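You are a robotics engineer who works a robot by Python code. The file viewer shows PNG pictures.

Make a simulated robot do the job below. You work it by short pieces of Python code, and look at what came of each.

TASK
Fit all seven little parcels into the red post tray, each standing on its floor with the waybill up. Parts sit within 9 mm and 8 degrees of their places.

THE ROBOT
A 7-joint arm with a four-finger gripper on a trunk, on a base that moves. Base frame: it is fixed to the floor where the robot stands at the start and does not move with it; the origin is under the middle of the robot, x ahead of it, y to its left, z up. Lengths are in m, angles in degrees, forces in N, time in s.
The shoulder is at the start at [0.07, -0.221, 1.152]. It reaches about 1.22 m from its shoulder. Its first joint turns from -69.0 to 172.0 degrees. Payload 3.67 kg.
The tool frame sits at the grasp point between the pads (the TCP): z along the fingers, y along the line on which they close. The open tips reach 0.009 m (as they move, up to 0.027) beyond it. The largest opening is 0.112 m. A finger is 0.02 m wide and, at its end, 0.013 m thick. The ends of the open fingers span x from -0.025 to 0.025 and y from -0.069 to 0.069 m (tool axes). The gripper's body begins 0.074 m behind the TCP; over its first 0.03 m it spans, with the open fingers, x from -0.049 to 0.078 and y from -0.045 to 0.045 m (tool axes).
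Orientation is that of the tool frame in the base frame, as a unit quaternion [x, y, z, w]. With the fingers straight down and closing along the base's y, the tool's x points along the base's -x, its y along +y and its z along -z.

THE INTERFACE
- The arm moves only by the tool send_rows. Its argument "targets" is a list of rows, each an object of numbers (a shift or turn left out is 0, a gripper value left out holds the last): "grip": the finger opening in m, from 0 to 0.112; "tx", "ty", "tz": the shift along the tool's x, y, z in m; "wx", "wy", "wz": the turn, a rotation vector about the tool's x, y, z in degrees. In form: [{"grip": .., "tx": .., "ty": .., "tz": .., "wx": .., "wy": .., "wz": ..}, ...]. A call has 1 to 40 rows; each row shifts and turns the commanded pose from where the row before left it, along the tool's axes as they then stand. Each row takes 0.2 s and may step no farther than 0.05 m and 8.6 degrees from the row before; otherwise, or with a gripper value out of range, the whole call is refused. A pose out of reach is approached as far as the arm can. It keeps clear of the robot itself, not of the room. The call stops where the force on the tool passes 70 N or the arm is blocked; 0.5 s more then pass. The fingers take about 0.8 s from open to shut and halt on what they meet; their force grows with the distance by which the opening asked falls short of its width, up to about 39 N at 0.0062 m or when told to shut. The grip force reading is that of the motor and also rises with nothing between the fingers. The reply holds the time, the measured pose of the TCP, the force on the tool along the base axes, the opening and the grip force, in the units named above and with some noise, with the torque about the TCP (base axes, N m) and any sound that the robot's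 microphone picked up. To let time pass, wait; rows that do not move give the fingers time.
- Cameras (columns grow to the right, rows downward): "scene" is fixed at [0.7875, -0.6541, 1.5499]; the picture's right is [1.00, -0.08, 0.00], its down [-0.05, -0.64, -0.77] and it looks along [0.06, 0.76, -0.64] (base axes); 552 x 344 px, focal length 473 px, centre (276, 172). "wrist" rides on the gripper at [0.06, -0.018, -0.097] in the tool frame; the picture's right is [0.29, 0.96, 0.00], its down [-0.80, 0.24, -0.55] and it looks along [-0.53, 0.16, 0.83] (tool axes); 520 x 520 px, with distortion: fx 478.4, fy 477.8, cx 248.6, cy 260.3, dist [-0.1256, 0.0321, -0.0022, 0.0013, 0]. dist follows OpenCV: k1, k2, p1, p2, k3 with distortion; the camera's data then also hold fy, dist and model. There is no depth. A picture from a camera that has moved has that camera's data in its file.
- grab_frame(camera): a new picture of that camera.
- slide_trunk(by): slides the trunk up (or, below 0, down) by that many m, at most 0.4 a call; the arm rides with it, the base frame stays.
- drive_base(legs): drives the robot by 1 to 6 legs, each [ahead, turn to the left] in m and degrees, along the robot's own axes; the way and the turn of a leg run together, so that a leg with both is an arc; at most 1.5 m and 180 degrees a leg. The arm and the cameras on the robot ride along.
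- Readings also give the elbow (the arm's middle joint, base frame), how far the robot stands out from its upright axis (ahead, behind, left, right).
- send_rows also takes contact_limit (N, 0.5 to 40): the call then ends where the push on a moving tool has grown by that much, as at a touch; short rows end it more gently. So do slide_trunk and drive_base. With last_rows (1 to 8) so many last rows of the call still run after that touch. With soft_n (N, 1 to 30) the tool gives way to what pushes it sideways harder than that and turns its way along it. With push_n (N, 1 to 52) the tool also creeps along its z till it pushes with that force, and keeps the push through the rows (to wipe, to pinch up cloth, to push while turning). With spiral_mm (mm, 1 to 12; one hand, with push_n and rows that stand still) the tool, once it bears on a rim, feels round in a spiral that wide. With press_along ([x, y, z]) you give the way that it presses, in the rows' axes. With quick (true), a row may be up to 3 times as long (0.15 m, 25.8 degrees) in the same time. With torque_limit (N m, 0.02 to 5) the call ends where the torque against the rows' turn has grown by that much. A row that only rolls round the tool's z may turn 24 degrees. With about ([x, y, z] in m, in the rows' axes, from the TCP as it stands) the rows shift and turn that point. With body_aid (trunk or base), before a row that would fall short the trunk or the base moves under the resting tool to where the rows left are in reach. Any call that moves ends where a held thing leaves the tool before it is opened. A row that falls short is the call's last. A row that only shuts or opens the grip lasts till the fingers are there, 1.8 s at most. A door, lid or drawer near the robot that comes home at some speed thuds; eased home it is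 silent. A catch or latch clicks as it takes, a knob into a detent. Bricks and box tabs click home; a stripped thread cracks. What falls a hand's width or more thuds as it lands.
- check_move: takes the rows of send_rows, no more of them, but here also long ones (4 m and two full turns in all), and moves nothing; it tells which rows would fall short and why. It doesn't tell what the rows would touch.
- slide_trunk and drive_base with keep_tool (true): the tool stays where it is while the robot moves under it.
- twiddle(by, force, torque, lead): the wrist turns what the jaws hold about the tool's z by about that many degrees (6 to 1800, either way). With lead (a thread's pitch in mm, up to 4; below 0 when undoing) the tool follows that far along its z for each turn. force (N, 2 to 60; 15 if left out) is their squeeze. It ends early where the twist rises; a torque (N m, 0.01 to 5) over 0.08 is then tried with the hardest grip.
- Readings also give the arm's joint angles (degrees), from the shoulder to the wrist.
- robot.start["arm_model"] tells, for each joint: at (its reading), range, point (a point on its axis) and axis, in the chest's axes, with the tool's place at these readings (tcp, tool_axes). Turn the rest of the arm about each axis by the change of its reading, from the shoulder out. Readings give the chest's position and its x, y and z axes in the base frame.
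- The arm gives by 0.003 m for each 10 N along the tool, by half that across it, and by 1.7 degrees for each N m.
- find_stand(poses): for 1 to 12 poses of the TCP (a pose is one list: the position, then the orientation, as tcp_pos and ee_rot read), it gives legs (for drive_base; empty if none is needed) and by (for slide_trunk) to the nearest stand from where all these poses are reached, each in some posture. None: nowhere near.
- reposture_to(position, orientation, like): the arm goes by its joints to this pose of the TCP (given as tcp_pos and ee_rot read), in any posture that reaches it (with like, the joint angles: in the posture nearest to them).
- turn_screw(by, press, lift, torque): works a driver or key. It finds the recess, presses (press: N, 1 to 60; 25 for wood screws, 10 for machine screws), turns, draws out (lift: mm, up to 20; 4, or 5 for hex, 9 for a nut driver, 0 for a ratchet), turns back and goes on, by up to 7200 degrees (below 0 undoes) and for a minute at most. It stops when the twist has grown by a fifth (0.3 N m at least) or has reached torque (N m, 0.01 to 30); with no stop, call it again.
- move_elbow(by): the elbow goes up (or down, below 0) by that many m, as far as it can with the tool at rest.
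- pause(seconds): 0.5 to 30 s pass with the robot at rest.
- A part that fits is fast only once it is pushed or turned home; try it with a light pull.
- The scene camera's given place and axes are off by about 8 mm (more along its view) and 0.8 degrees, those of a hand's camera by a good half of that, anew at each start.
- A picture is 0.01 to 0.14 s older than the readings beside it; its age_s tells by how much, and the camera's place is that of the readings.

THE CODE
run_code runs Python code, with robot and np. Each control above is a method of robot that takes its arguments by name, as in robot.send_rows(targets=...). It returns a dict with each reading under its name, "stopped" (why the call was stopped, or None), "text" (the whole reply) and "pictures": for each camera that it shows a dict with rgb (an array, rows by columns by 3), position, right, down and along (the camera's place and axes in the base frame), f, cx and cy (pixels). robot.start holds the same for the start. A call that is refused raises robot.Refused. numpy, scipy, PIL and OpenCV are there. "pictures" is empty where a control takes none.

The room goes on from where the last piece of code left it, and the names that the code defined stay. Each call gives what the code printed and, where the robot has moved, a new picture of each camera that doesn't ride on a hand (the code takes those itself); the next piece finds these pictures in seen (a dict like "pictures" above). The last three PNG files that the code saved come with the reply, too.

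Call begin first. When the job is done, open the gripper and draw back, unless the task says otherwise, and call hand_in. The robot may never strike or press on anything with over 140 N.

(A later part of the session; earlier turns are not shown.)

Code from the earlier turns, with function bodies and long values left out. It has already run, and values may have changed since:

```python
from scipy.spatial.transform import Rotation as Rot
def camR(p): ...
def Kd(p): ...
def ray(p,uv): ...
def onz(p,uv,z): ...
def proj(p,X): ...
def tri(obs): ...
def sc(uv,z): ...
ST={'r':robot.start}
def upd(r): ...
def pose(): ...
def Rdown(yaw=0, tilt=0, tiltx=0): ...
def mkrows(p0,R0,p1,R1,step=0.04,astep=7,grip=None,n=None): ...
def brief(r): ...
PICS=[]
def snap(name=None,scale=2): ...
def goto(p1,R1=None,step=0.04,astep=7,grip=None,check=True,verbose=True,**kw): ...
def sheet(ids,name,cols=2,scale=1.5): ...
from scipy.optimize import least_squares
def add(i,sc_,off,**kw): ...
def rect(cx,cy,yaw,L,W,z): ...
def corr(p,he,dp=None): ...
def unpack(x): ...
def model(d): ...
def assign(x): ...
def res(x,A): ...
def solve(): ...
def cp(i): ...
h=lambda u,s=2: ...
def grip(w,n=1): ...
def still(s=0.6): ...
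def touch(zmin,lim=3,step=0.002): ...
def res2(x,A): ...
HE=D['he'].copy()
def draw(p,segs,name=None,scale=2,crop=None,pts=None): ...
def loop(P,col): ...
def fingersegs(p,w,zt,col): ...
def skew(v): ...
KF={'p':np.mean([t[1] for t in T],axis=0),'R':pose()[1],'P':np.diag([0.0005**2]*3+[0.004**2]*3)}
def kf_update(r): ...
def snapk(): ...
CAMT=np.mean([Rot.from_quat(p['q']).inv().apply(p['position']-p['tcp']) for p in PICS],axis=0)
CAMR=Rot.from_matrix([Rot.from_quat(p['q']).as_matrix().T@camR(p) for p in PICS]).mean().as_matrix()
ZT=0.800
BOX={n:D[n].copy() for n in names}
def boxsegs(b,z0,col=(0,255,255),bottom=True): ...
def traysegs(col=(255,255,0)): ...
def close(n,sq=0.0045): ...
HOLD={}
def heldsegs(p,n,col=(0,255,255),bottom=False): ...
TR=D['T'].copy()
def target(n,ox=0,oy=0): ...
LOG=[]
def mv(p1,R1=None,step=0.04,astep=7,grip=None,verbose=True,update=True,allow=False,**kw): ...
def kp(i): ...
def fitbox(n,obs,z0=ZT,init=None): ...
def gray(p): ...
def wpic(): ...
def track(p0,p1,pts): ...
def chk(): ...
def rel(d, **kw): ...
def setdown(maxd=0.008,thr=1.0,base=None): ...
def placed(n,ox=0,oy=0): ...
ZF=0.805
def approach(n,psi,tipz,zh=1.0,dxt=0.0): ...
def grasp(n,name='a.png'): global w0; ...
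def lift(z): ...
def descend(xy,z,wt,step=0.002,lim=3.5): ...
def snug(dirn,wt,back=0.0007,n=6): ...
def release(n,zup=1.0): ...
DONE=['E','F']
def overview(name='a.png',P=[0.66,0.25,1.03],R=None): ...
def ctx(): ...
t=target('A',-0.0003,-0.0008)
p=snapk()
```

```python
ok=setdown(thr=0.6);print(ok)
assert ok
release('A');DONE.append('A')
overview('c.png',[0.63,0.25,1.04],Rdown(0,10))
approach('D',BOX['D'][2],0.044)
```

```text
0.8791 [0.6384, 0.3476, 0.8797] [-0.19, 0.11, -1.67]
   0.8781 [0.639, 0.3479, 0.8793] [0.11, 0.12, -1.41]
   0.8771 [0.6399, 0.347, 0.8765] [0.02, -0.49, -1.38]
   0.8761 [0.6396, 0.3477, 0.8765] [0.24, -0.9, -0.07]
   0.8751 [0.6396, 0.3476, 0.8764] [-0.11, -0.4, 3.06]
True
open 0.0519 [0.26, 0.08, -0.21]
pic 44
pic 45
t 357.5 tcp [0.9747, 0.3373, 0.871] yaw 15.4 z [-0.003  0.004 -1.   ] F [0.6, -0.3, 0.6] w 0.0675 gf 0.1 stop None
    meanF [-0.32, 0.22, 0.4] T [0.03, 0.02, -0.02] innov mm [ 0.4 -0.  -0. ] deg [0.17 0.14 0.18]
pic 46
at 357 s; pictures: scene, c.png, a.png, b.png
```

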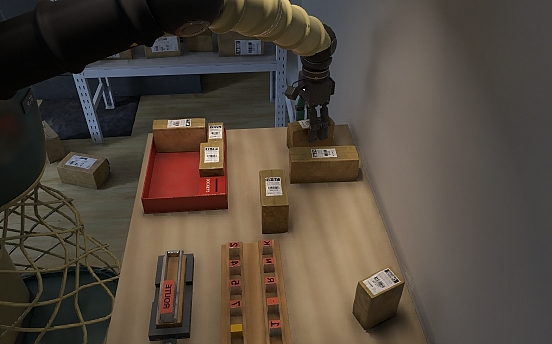

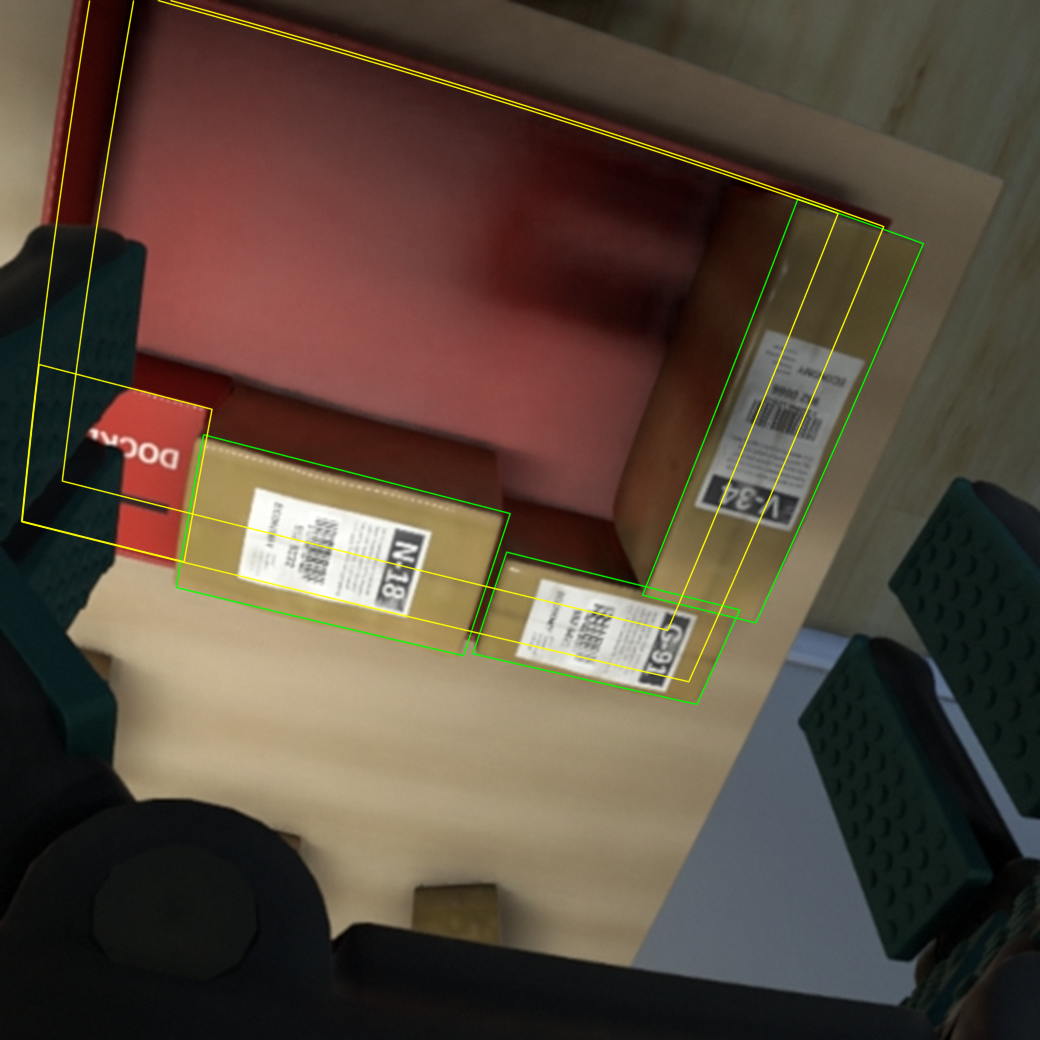

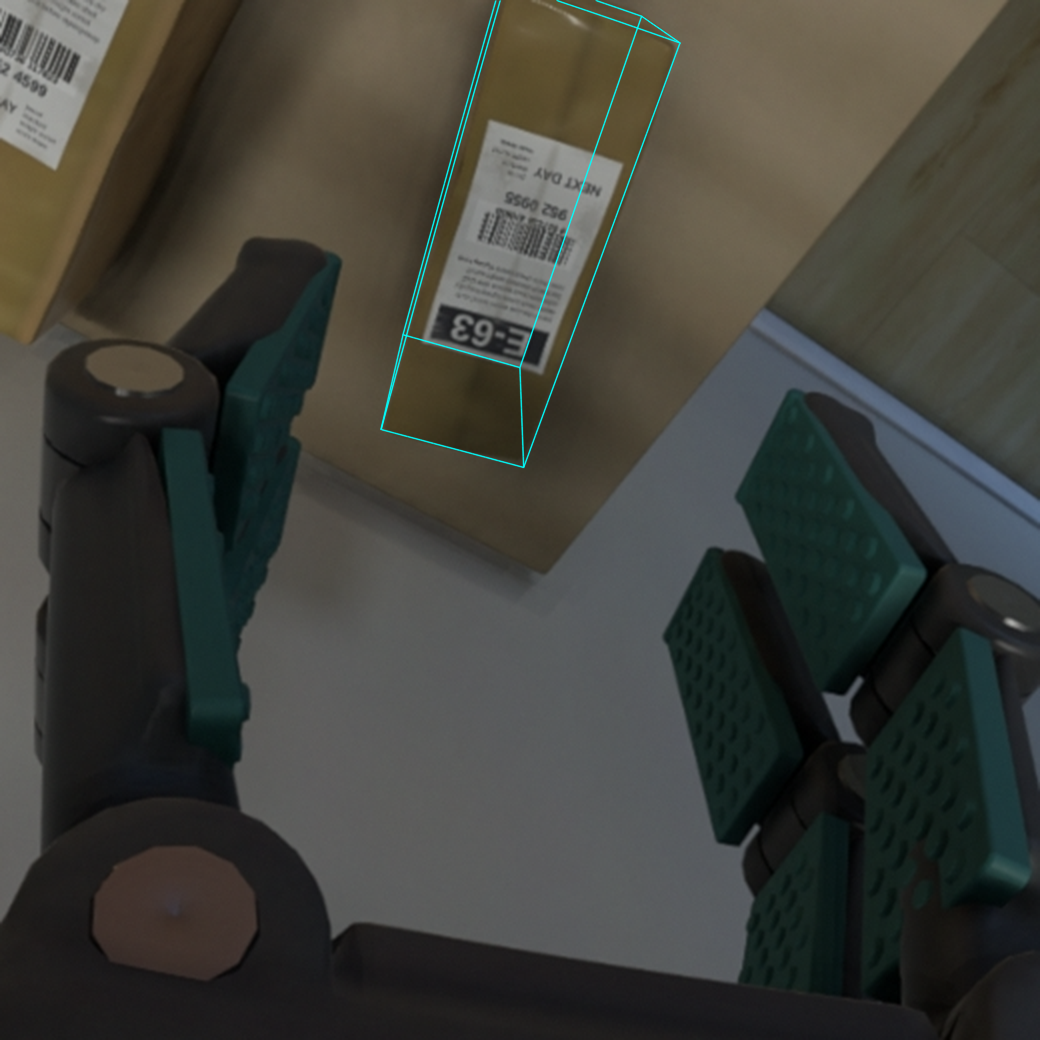

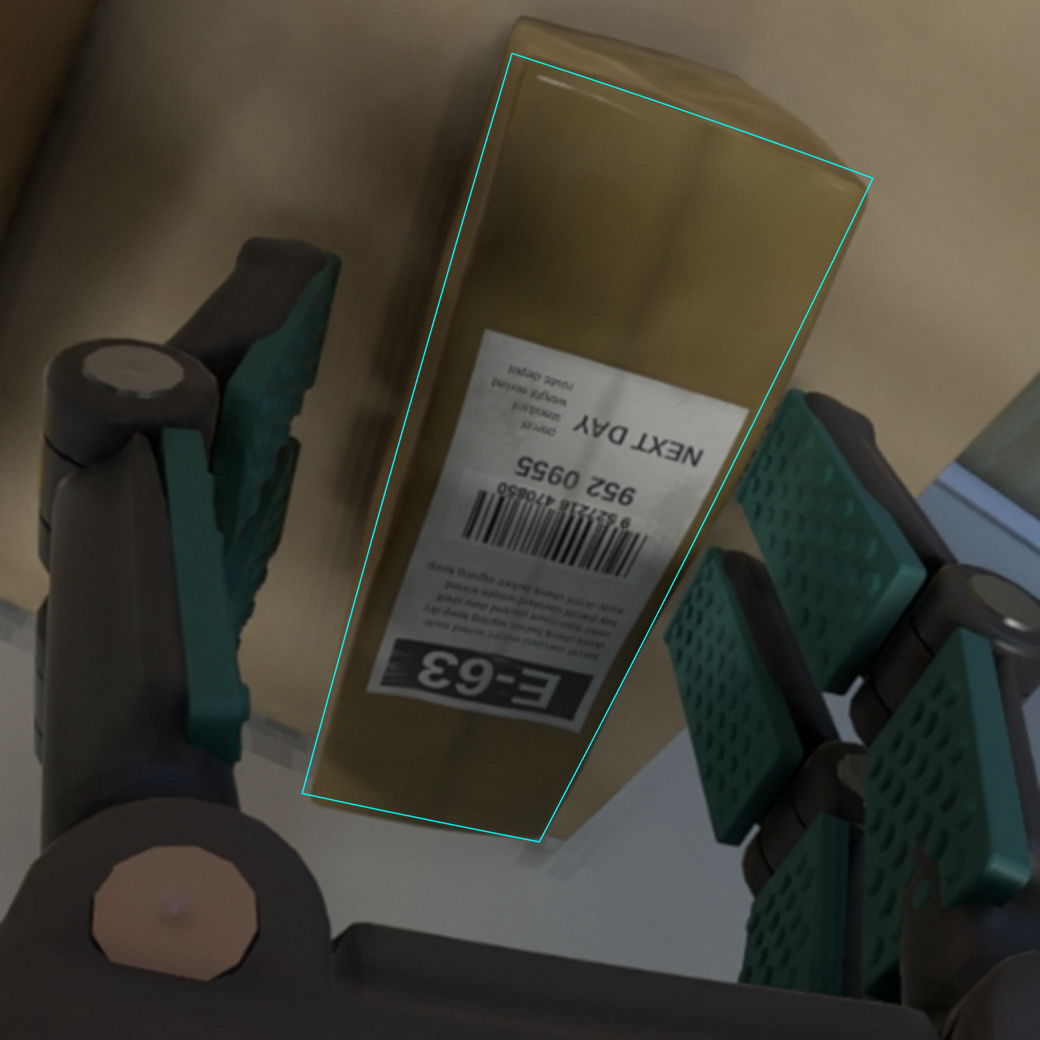

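```python
LP=[(225,335),(270,345),(310,222)]
HOLD['D'][0]=-0.0005
grasp('D')
lift(0.964)
mv([0.64,0.19,0.964],Rdown(TR[2]),step=0.02,astep=5);chk()
t=target('D',-0.0003,0.007)
mv([t[0],t[1],0.924],step=0.008);chk()
p=snapk();draw(p,heldsegs(p,'D',bottom=True)+ctx(),'b.png')
print(ST['r']['joint angles'])
```

```text
closed 0.0424 22.7 [0.5, 0.3, 1.1]
0.0424 22.7 [-0.21, 0.1, -1.28] [-0.01, -0.04, -0.02] [-0. -0. -0.  0. -0. -0.]
pic 47
   hold 0.0424 22.6 [-0. -0. -0.  0. -0.  0.]
   hold 0.0424 22.9 [-0. -0. -0.  0.  0.  0.]
t 373.1 tcp [0.6392, 0.1898, 0.9653] yaw -0.0 z [ 0.002  0.002 -1.   ] F [0.5, -0.4, -1.2] w 0.0424 gf 22.4 stop None
    meanF [0.19, -0.05, -1.26] T [0.03, -0.02, 0.03] innov mm [-0.8 -0.2  1.3] deg [ 0.11 -0.11 -0.07]
   hold 0.0424 22.4 [ 0.   0.  -0.1 -0.  -0.   0. ]
t 375.7 tcp [0.6312, 0.1437, 0.9248] yaw -0.0 z [ 0.002  0.002 -1.   ] F [-0.6, 0.8, -1.7] w 0.0424 gf 23.3 stop None
    meanF [-0.43, -0.1, -1.17] T [0.01, 0.01, -0.01] innov mm [0.1 0.3 0.8] deg [ 0.11 -0.12 -0.06]
   hold 0.0424 23.3 [  0.3  -3.    1.5  -1.7   1.  -16.3]
pic 48
[142.5, 17.5, 32.5, 138.1, -67.7, -34.8, 82.3]
at 376 s; pictures: scene, a.png, b.png
```

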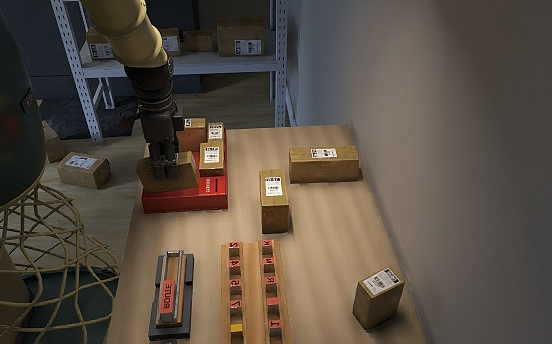

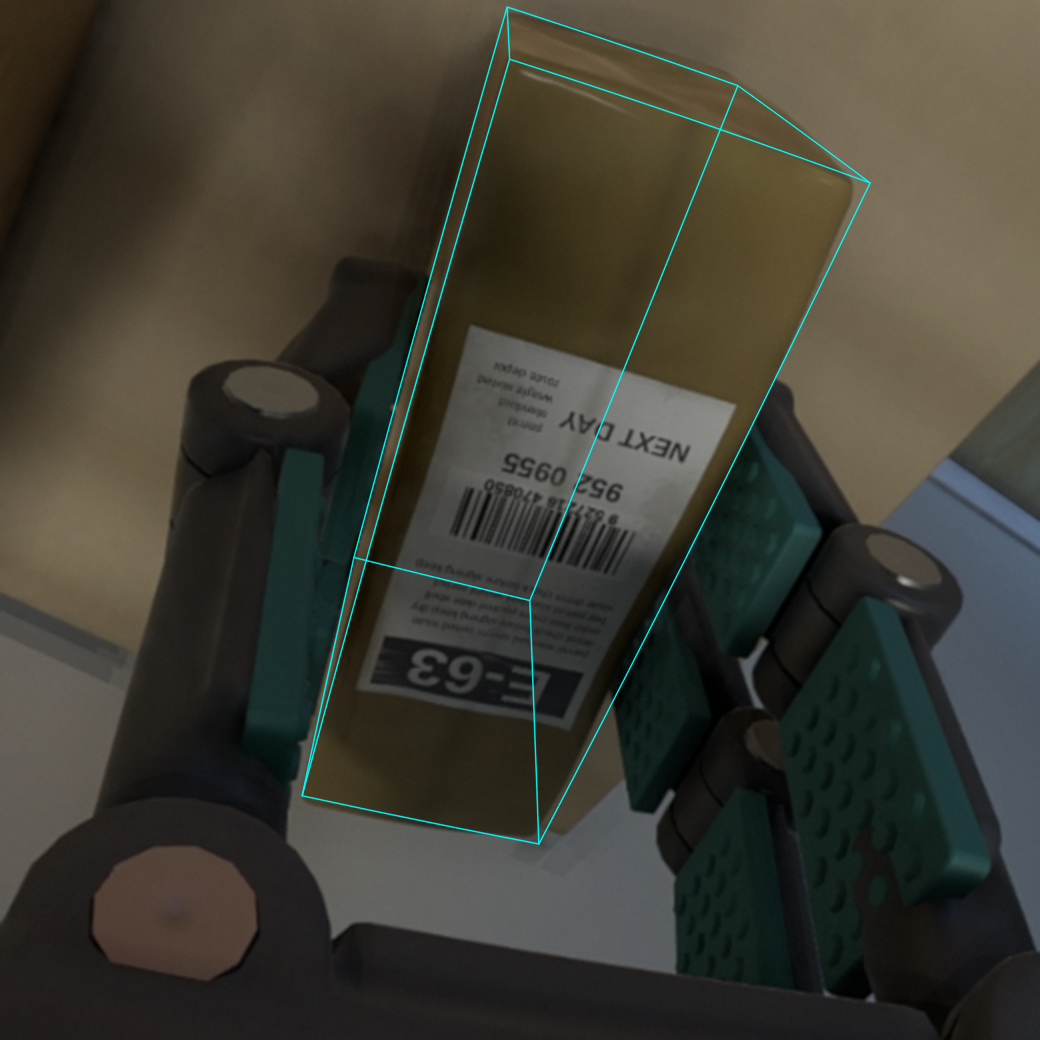

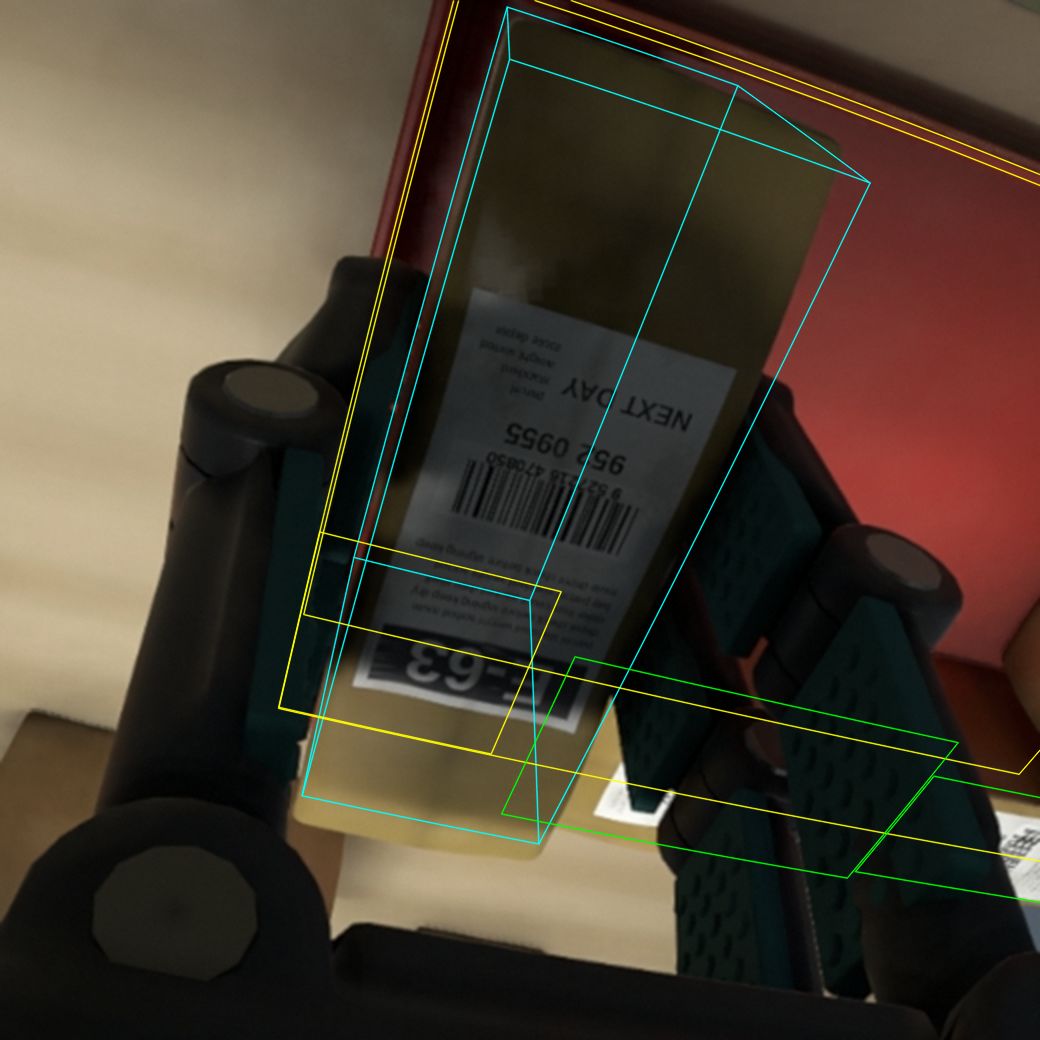

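```python
print(LOG[-1][:400])
mv([KF['p'][0],KF['p'][1],0.975],step=0.008)
def toolcam():
    q=dict(PICS[-1]);q['position']=CAMT;q['right'],q['down'],q['along']=CAMR.T
    return corr(q,HE)
TC=toolcam()
def tiltfit(n,u0,u1):
    ztop=HOLD[n][3]-BOX[n][5]
    X=onz(TC,h(u0),ztop)
    f=lambda v:(proj(TC,Rot.from_euler('y',v[0],degrees=True).apply(X)+[v[1],0,v[2]])-h(u1)).ravel()
    s=least_squares(f,[0,0,0],x_scale=[1,.001,.001]);print(s.x,np.round(s.fun,1));return s.x
tf=tiltfit('D',[(470,324),(736,404),(570,730),(357,689)],[(474,288),(737,371),(575,733),(353,685)])
p=snapk();draw(p,ctx(),'a.png')
```

```text
t: 375.2
tcp_pos: [0.6313, 0.1438, 0.9245]
ee_rot: [0.001, 1.0, 0.0, 0.0]
contact_force: [0.6, -0.4, -2.0]
ft_torque: [0.01, -0.01, -0.03]
gripper_width: 0.0424
grasp_force: 23.1
joint angles: [142.4, 17.5, 32.5, 138.1, -67.6, -34.9, 82.2]
elbow: [0.5575, -0.1348, 1.5298]
joints allow a turn about the tool's z of: [170.0, -260.0]
trunk travel left (down, up): [-0.6, 0.24]
robot x, y, heading: [0.1
t 378.0 tcp [0.6315, 0.1431, 0.9749] yaw -0.0 z [ 0.002  0.002 -1.   ] F [0.1, -1.0, -1.2] w 0.0424 gf 22.8 stop None
    meanF [-0.3, 0.31, -1.12] T [-0.01, 0.01, -0.02] innov mm [ 0.4 -0.4 -0.1] deg [ 0.1  -0.11 -0.05]
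[-7.4694  0.0029  0.0013] [ 1.4  1.2 -0.6 -0.4  1.2 -1.5  2.9  1.8]
pic 49
at 378 s; pictures: scene, a.png
```

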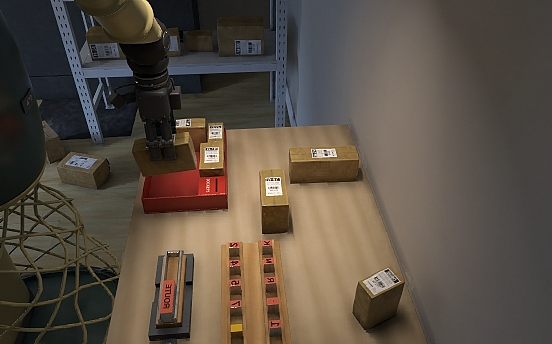

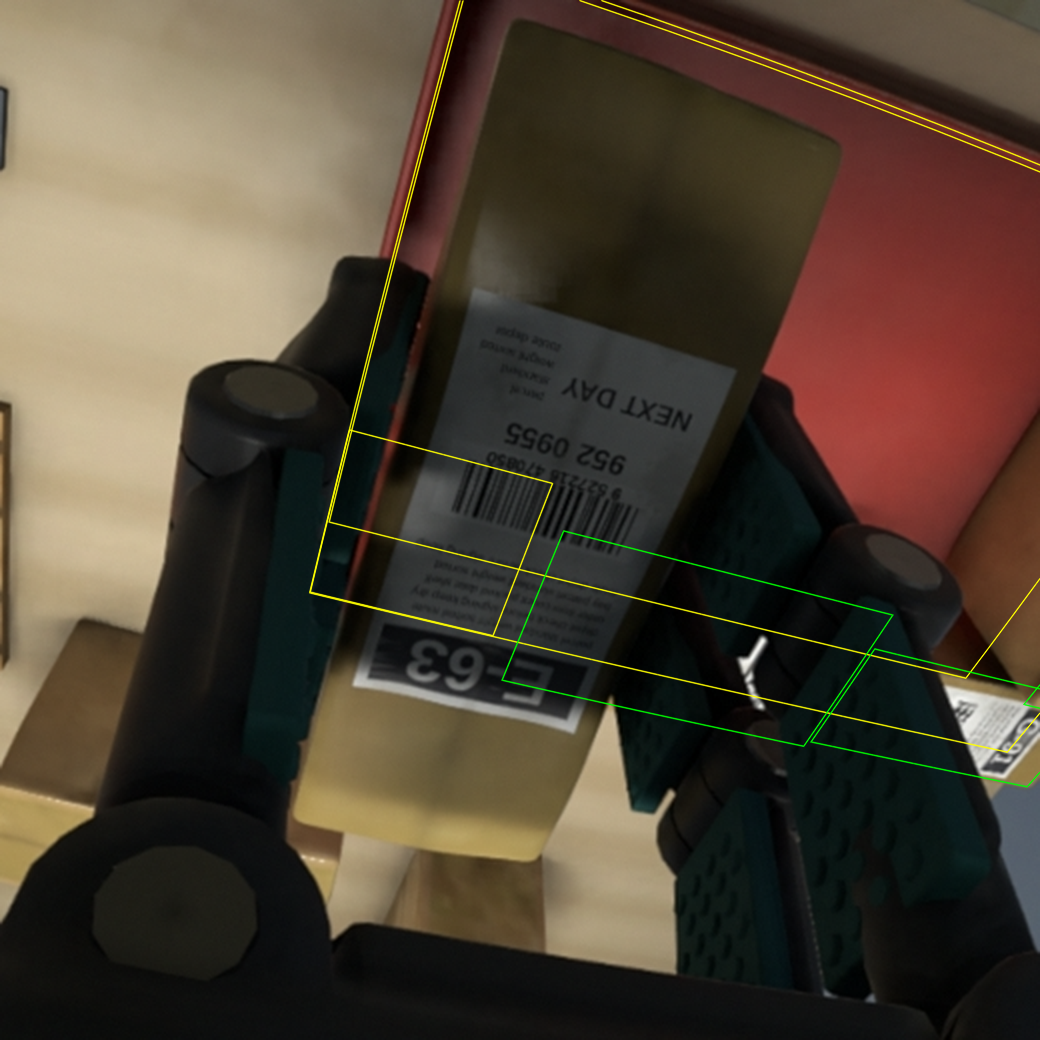

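```python
w0=wpic()
mv([0.87,0.32,0.975],Rdown(0,7.47),step=0.02);chk()
mv([0.87,0.32,0.885],step=0.01)
descend([0.87,0.32],0.876,1.25)
ok=setdown(thr=0.6);print(ok,ST['r']['ft_torque']);assert ok
rel(np.array([0,0,0.0004]))
grip(0.046,2);grip(0.055,2);grip(0.0675,2)
mv([0.8675,0.32,0.880],Rdown(0),step=0.004,astep=2)
mv([0.8675,0.32,0.871],step=0.003,contact_limit=4)
BOX['D'][:3]=[0.8675,0.32,0]
p=snapk();draw(p,boxsegs(BOX['D'],ZT,bottom=True),'a.png')
```

```text
t 382.0 tcp [0.8702, 0.3221, 0.9752] yaw -0.1 z [-0.132 -0.004 -0.991] F [0.2, 0.5, -0.5] w 0.0424 gf 22.9 stop None
    meanF [-0.11, 0.38, -1.4] T [0.0, 0.0, -0.01] innov mm [0.2 2.1 0.2] deg [-0.24  0.1  -0.1 ]
   hold 0.0424 22.9 [-0.1  0.1  0.1  0.2 -0.1  0.1]
t 384.9 tcp [0.8705, 0.3196, 0.8841] yaw -0.1 z [-0.13  -0.004 -0.992] F [-0.1, -0.3, -1.5] w 0.0424 gf 22.7 stop None
    meanF [0.0, -0.15, -0.84] T [-0.01, -0.02, 0.01] innov mm [ 0.5 -0.4 -0.9] deg [-0.21 -0.02 -0.1 ]
t 386.8 tcp [0.8699, 0.3195, 0.8758] yaw -0.1 z [-0.132 -0.004 -0.991] F [-0.4, 0.7, -1.5] w 0.0424 gf 23.0 stop None
    meanF [-0.17, 0.17, -1.31] T [0.04, 0.01, 0.01] innov mm [-0.1 -0.5 -0.2] deg [-0.18  0.09 -0.09]
   0.8749 [0.8701, 0.3193, 0.8752] [0.14, 0.02, -0.98]
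   0.8739 [0.869, 0.3188, 0.8748] [-0.12, 0.11, -1.04]
   0.8729 [0.8691, 0.3187, 0.8742] [0.1, -0.16, -1.09]
   0.8719 [0.8698, 0.3199, 0.8714] [-0.2, 0.02, -0.96]
   0.8709 [0.87, 0.3208, 0.871] [0.1, 0.22, -1.08]
   0.8699 [0.8701, 0.3206, 0.8708] [-0.2, 0.02, 0.11]
   0.8689 [0.8701, 0.3207, 0.8706] [-1.1, 0.39, 2.57]
True [-0.05, -0.15, 0.02]
t 404.1 tcp [0.868, 0.3197, 0.8801] yaw -0.1 z [-0.004  0.002 -1.   ] F [-0.1, 0.5, -0.6] w 0.0672 gf 0.0 stop None
    meanF [-0.09, 0.32, 0.25] T [0.03, -0.01, 0.02] innov mm [ 0.5 -0.3  0.1] deg [ 0.11  0.23 -0.11]
t 405.7 tcp [0.8677, 0.3193, 0.8703] yaw -0.0 z [-0.004  0.    -1.   ] F [0.4, 0.1, 0.2] w 0.0672 gf 0.1 stop None
    meanF [-0.26, -0.23, -0.32] T [0.0, -0.01, 0.04] innov mm [ 0.2 -0.7 -0.7] deg [-0.01  0.21  0.01]
pic 50
at 406 s; pictures: scene, a.png
```

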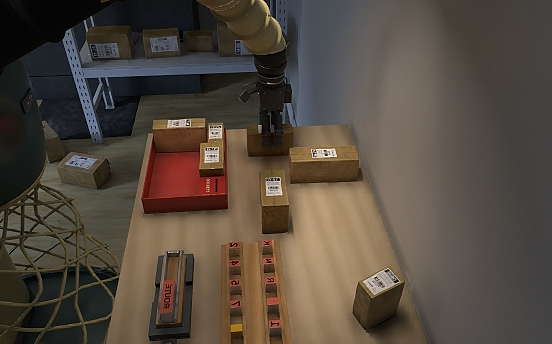

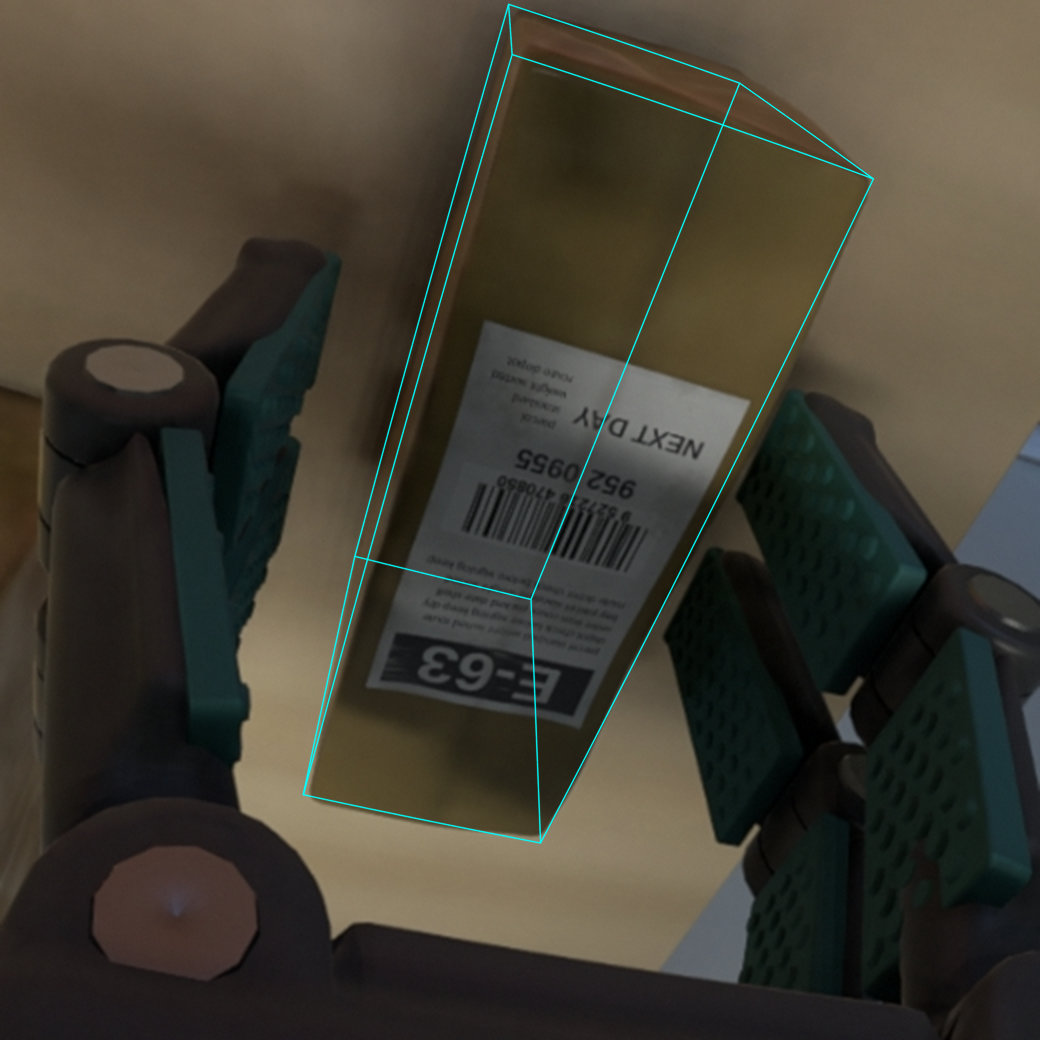

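```python
HOLD['D'][0]=0.0003
grasp('D')
lift(0.964)
t=target('D',0.0004,0.005)
mv([0.68,0.20,0.964],Rdown(TR[2]),step=0.02,astep=5,verbose=False)
mv([t[0],t[1],0.964],step=0.015);chk()
descend(t,0.922,1.25,step=0.004);chk()
p=snapk();draw(p,heldsegs(p,'D',bottom=True)+ctx(),'b.png')
```

```text
closed 0.0425 22.8 [-0.6, 0.8, 0.1]
0.0425 22.4 [-0.01, 0.01, -1.31] [-0.02, 0.01, 0.01] [-0. -0. -0. -0. -0.  0.]
pic 51
   hold 0.0425 23.1 [ 0. -0.  0.  0. -0.  0.]
   hold 0.0425 23.0 [ 0. -0. -0.  0. -0.  0.]
t 422.5 tcp [0.633, 0.141, 0.9648] yaw -0.1 z [-0.004  0.    -1.   ] F [0.8, -0.3, -1.2] w 0.0425 gf 23.0 stop None
    meanF [-0.05, -0.11, -1.29] T [-0.01, 0.03, 0.01] innov mm [ 1.2 -0.4  0.8] deg [-0.    0.21 -0.18]
   hold 0.0425 23.0 [ 0.1  0.  -0.  -0.  -0.1  0. ]
t 425.9 tcp [0.6335, 0.142, 0.9235] yaw -0.1 z [-0.004  0.    -1.   ] F [-0.4, -0.4, -0.5] w 0.0425 gf 23.0 stop None
    meanF [0.16, -0.18, -1.42] T [0.0, -0.05, -0.04] innov mm [1.7 0.6 1.5] deg [ 0.    0.19 -0.17]
   hold 0.0425 23.0 [ 0.1  0.  -0.1 -0.  -0.1  0. ]
pic 52
at 426 s; pictures: scene, a.png, b.png
```

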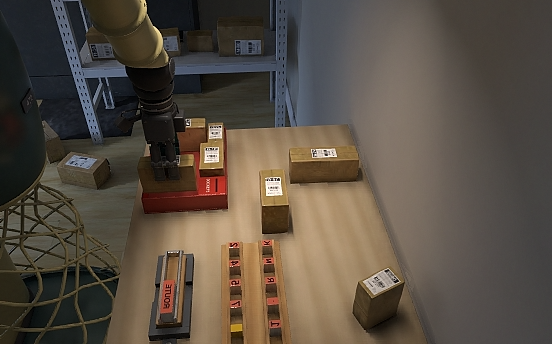

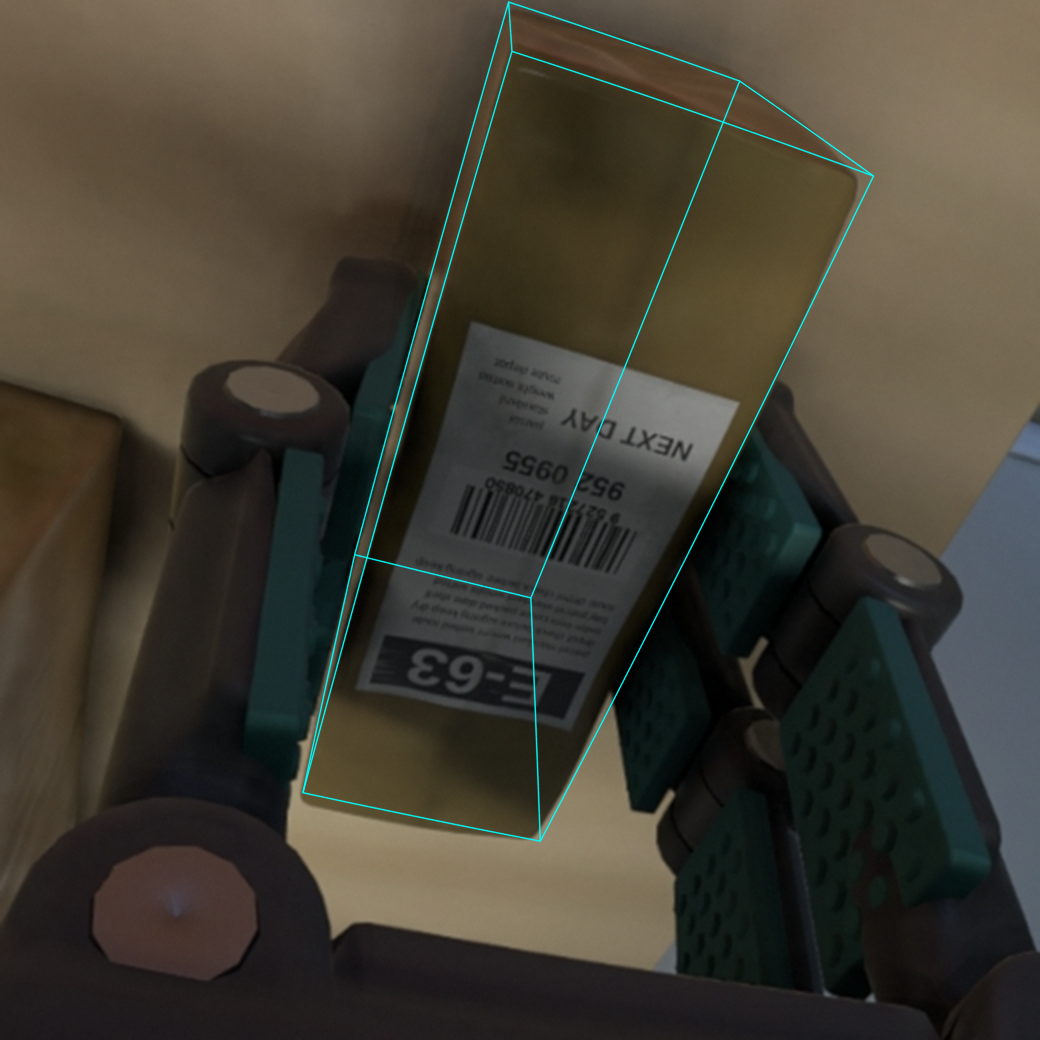

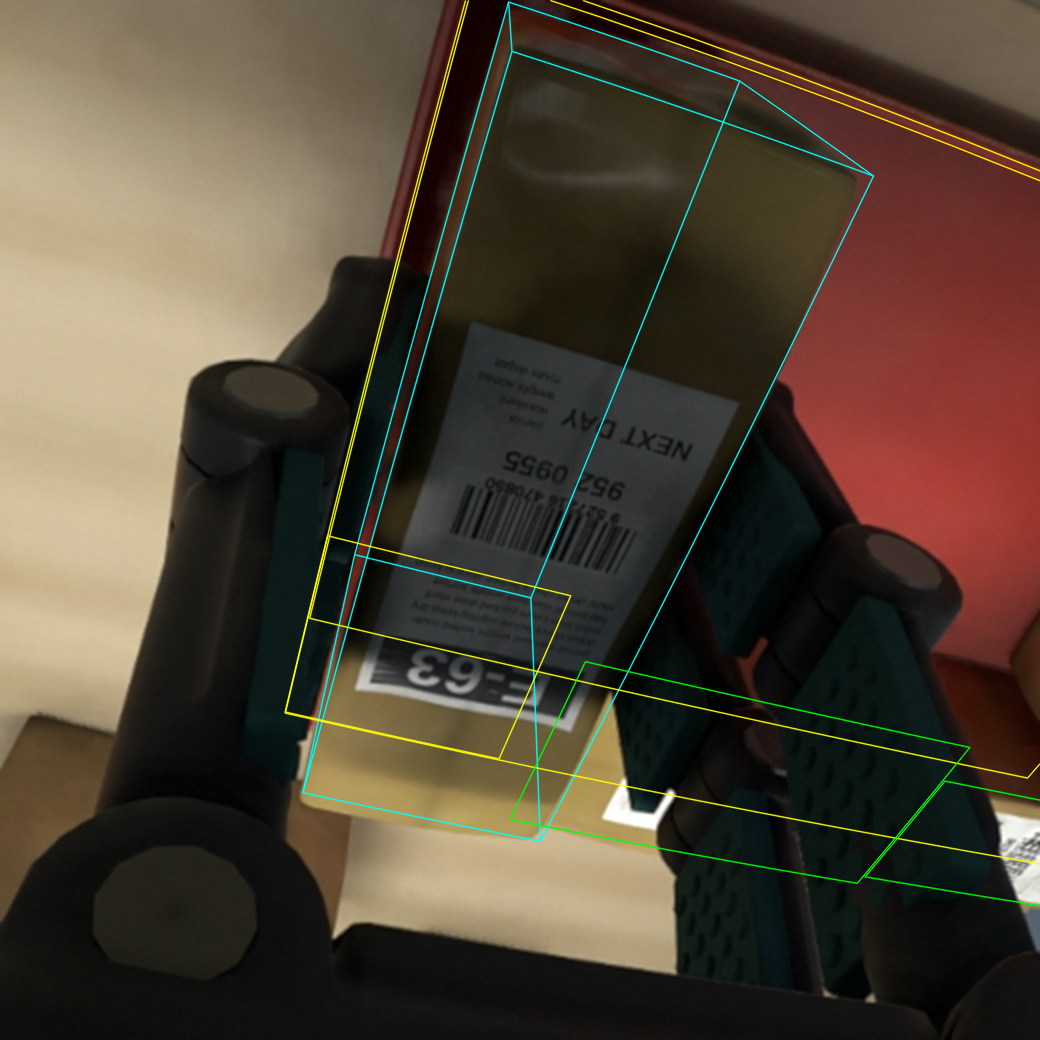

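```python
HOLD['D'][0]=-0.0005
def creep(z,wt,dz=0.0015,thr=1.1):
    while KF['p'][2]>z+1e-4:
        r=rel(np.array([0,0,-min(dz,KF['p'][2]-z)]));f=np.array(r['mean force'])+[0,0,wt]
        print('   creep',round(KF['p'][2],4),np.round(f,1),r['ft_torque'])
        if f[2]>thr or np.linalg.norm(f)>2.2:
            rel(np.array([0,0,0.003]));chk();raise RuntimeError('contact')
t=target('D',-0.0006,0.005)
mv([t[0],t[1],0.920],step=0.002)
creep(0.909,1.27);chk()
descend(t,0.880,1.27,step=0.003);chk()
t=target('D',-0.0006,0.0008)
mv([t[0],t[1],0.880],step=0.001,contact_limit=3.5,allow=True)
print(snug([0,-1,0],1.2))
p=snapk();draw(p,heldsegs(p,'D')+ctx(),'b.png')
```

```text
t 427.0 tcp [0.6314, 0.1412, 0.92] yaw -0.1 z [-0.004  0.    -1.   ] F [0.2, -0.4, -0.8] w 0.0425 gf 22.9 stop None
    meanF [-0.17, 0.1, -1.16] T [0.0, 0.01, 0.02]
   creep 0.9185 [-0.   0.1  0.2] [0.03, 0.0, 0.01]
   creep 0.917 [-0.1 -0.1  0.4] [0.04, 0.0, -0.03]
   creep 0.9155 [-0.1  0.   5.1] [-0.02, 0.3, 0.01]
   hold 0.0425 22.9 [ 0.1  0.  -0.  -0.  -0.1  0.1]
Traceback (most recent call last):
  File "code46", line 11, in <module>
    creep(0.909,1.27);chk()
    ~~~~~^^^^^^^^^^^^
  File "code46", line 8, in creep
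    rel(np.array([0,0,0.003]));chk();raise RuntimeError('contact')
                                     ^^^^^^^^^^^^^^^^^^^^^^^^^^^^^
RuntimeError: contact
at 433 s; pictures: scene
```

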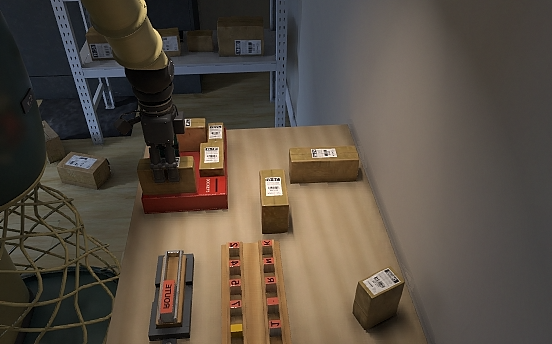

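```python
rel(np.array([0.0013,0,0]))
creep(0.909,1.27,dz=0.001);chk()
t=KF['p'][:2].copy();print(t-target('D'))
descend(t,0.880,1.27,step=0.003);chk()
t=np.array([KF['p'][0],target('D',0,0.0008)[1]])
mv([t[0],t[1],0.880],step=0.001,contact_limit=3.5,allow=True)
print(snug([0,-1,0],1.2))
p=snapk();draw(p,heldsegs(p,'D')+ctx(),'b.png')
```

```text
creep 0.9175 [ 0.2 -0.1  0.2] [-0.02, -0.02, -0.04]
   creep 0.9165 [0.  0.1 0.1] [-0.01, 0.0, 0.03]
   creep 0.9155 [-0.  0.  0.] [0.05, -0.01, 0.01]
   creep 0.9145 [0.2 0.1 0.1] [0.01, 0.01, -0.01]
   creep 0.9135 [0.  0.  0.3] [0.05, -0.03, 0.01]
   creep 0.9125 [-0.3  0.3  0. ] [-0.02, 0.02, -0.02]
   creep 0.9115 [0.2 0.2 0.2] [0.01, -0.02, -0.01]
   creep 0.9105 [-0.2 -0.2 -0. ] [-0.02, 0.01, -0.03]
   creep 0.9095 [0.1 0.3 0.2] [0.0, 0.0, -0.02]
   creep 0.909 [ 0.1 -0.   0.1] [0.02, -0.02, 0.02]
   hold 0.0425 23.2 [ 0.1  0.  -0.1 -0.  -0.1  0.1]
[0.0007 0.005 ]
t 452.5 tcp [0.6316, 0.1419, 0.8807] yaw 0.2 z [-0.004 -0.    -1.   ] F [0.2, 0.2, -1.5] w 0.0425 gf 23.1 stop None
    meanF [0.35, -0.06, -1.15] T [0.0, -0.02, 0.01] innov mm [-0.5  0.5  0.7] deg [0.01 0.17 0.18]
   hold 0.0425 23.1 [ 0.1  0.  -0.1 -0.  -0.1  0.1]
t 454.3 tcp [0.6324, 0.1358, 0.8797] yaw 0.2 z [-0.004 -0.    -1.   ] F [0.2, 0.4, -1.1] w 0.0425 gf 23.0 stop None
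    meanF [0.26, -0.2, -0.86] T [0.01, -0.03, -0.04] innov mm [ 0.4 -1.4 -0.3] deg [0.01 0.16 0.17]
  snug [0.6321 0.1363 0.88  ] [ 0.06  0.04 -1.1 ]
  snug [0.6321 0.1356 0.88  ] [ 0.    1.28 -1.44]
True
pic 53
at 459 s; pictures: scene, b.png
```

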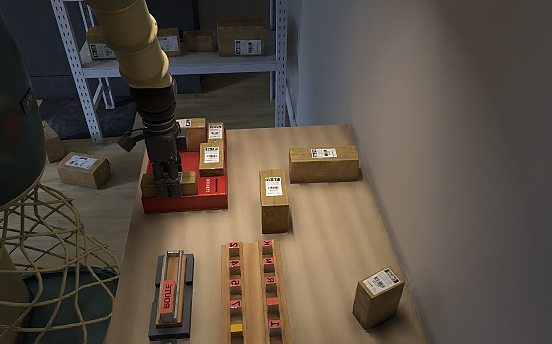

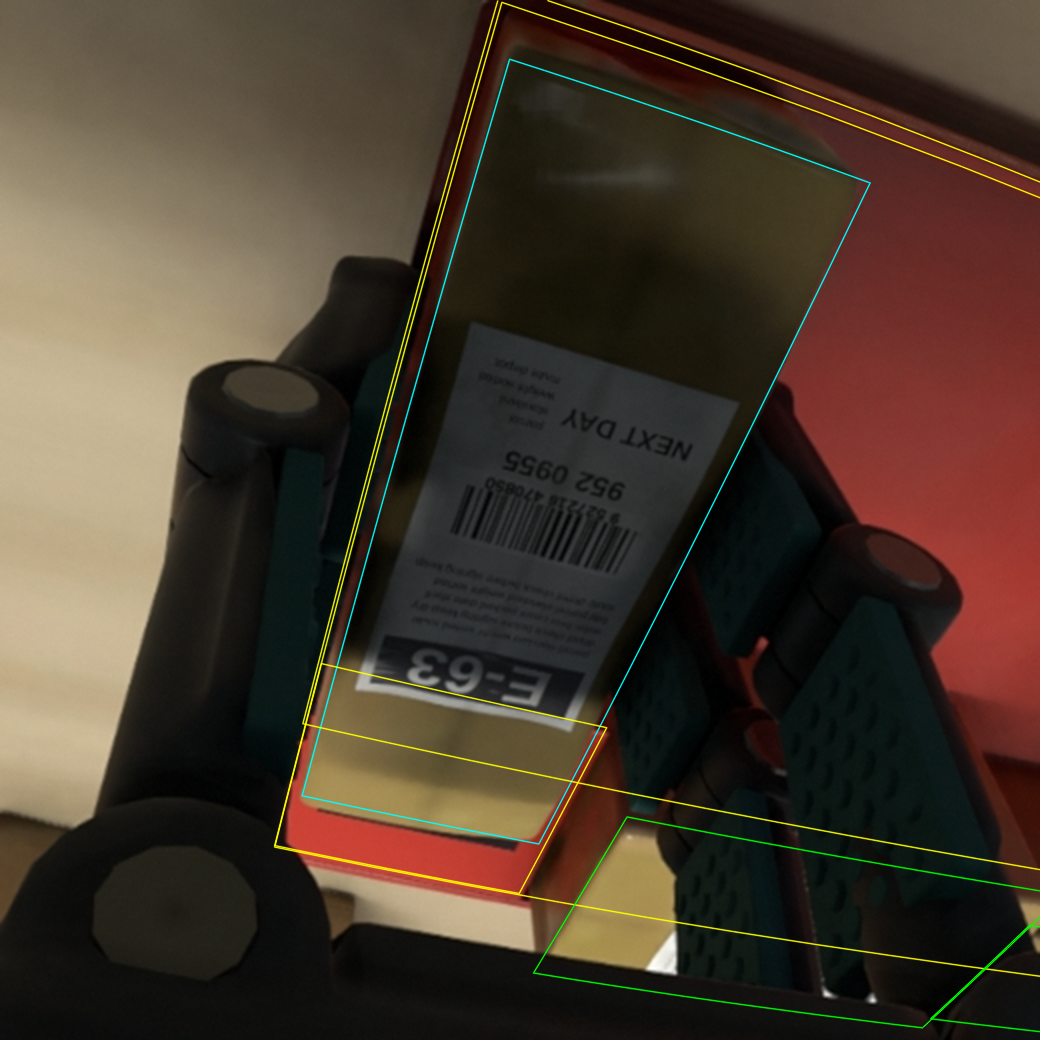

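```python
ok=setdown(thr=0.6);print(ok)
assert ok
release('D');DONE.append('D')
overview('c.png',[0.63,0.21,1.06],Rdown(0,12))
approach('C',BOX['C'][2],0.044)
```

```text
0.879 [0.6322, 0.1357, 0.8787] [-0.1, 0.1, -1.05]
   0.878 [0.6317, 0.1351, 0.8775] [2.12, 0.6, -0.86]
   0.877 [0.6318, 0.1351, 0.877] [-0.08, 1.18, -0.67]
   0.876 [0.6318, 0.1345, 0.8762] [0.48, 1.13, -1.19]
   0.875 [0.632, 0.1345, 0.8757] [0.08, 1.3, -1.1]
   0.874 [0.6327, 0.1359, 0.8749] [-0.28, 0.75, 3.45]
True
open 0.0521 [0.18, -0.23, -0.29]
pic 54
pic 55
t 487.6 tcp [0.9862, 0.2134, 0.871] yaw -1.3 z [-0.    -0.002 -1.   ] F [-0.6, -0.1, 0.2] w 0.0829 gf 0.1 stop None
    meanF [0.33, -0.06, -0.44] T [0.0, -0.01, 0.03] innov mm [-0.5  0.3 -0. ] deg [-0.1   0.02  0.18]
pic 56
at 488 s; pictures: scene, c.png, a.png, b.png
```

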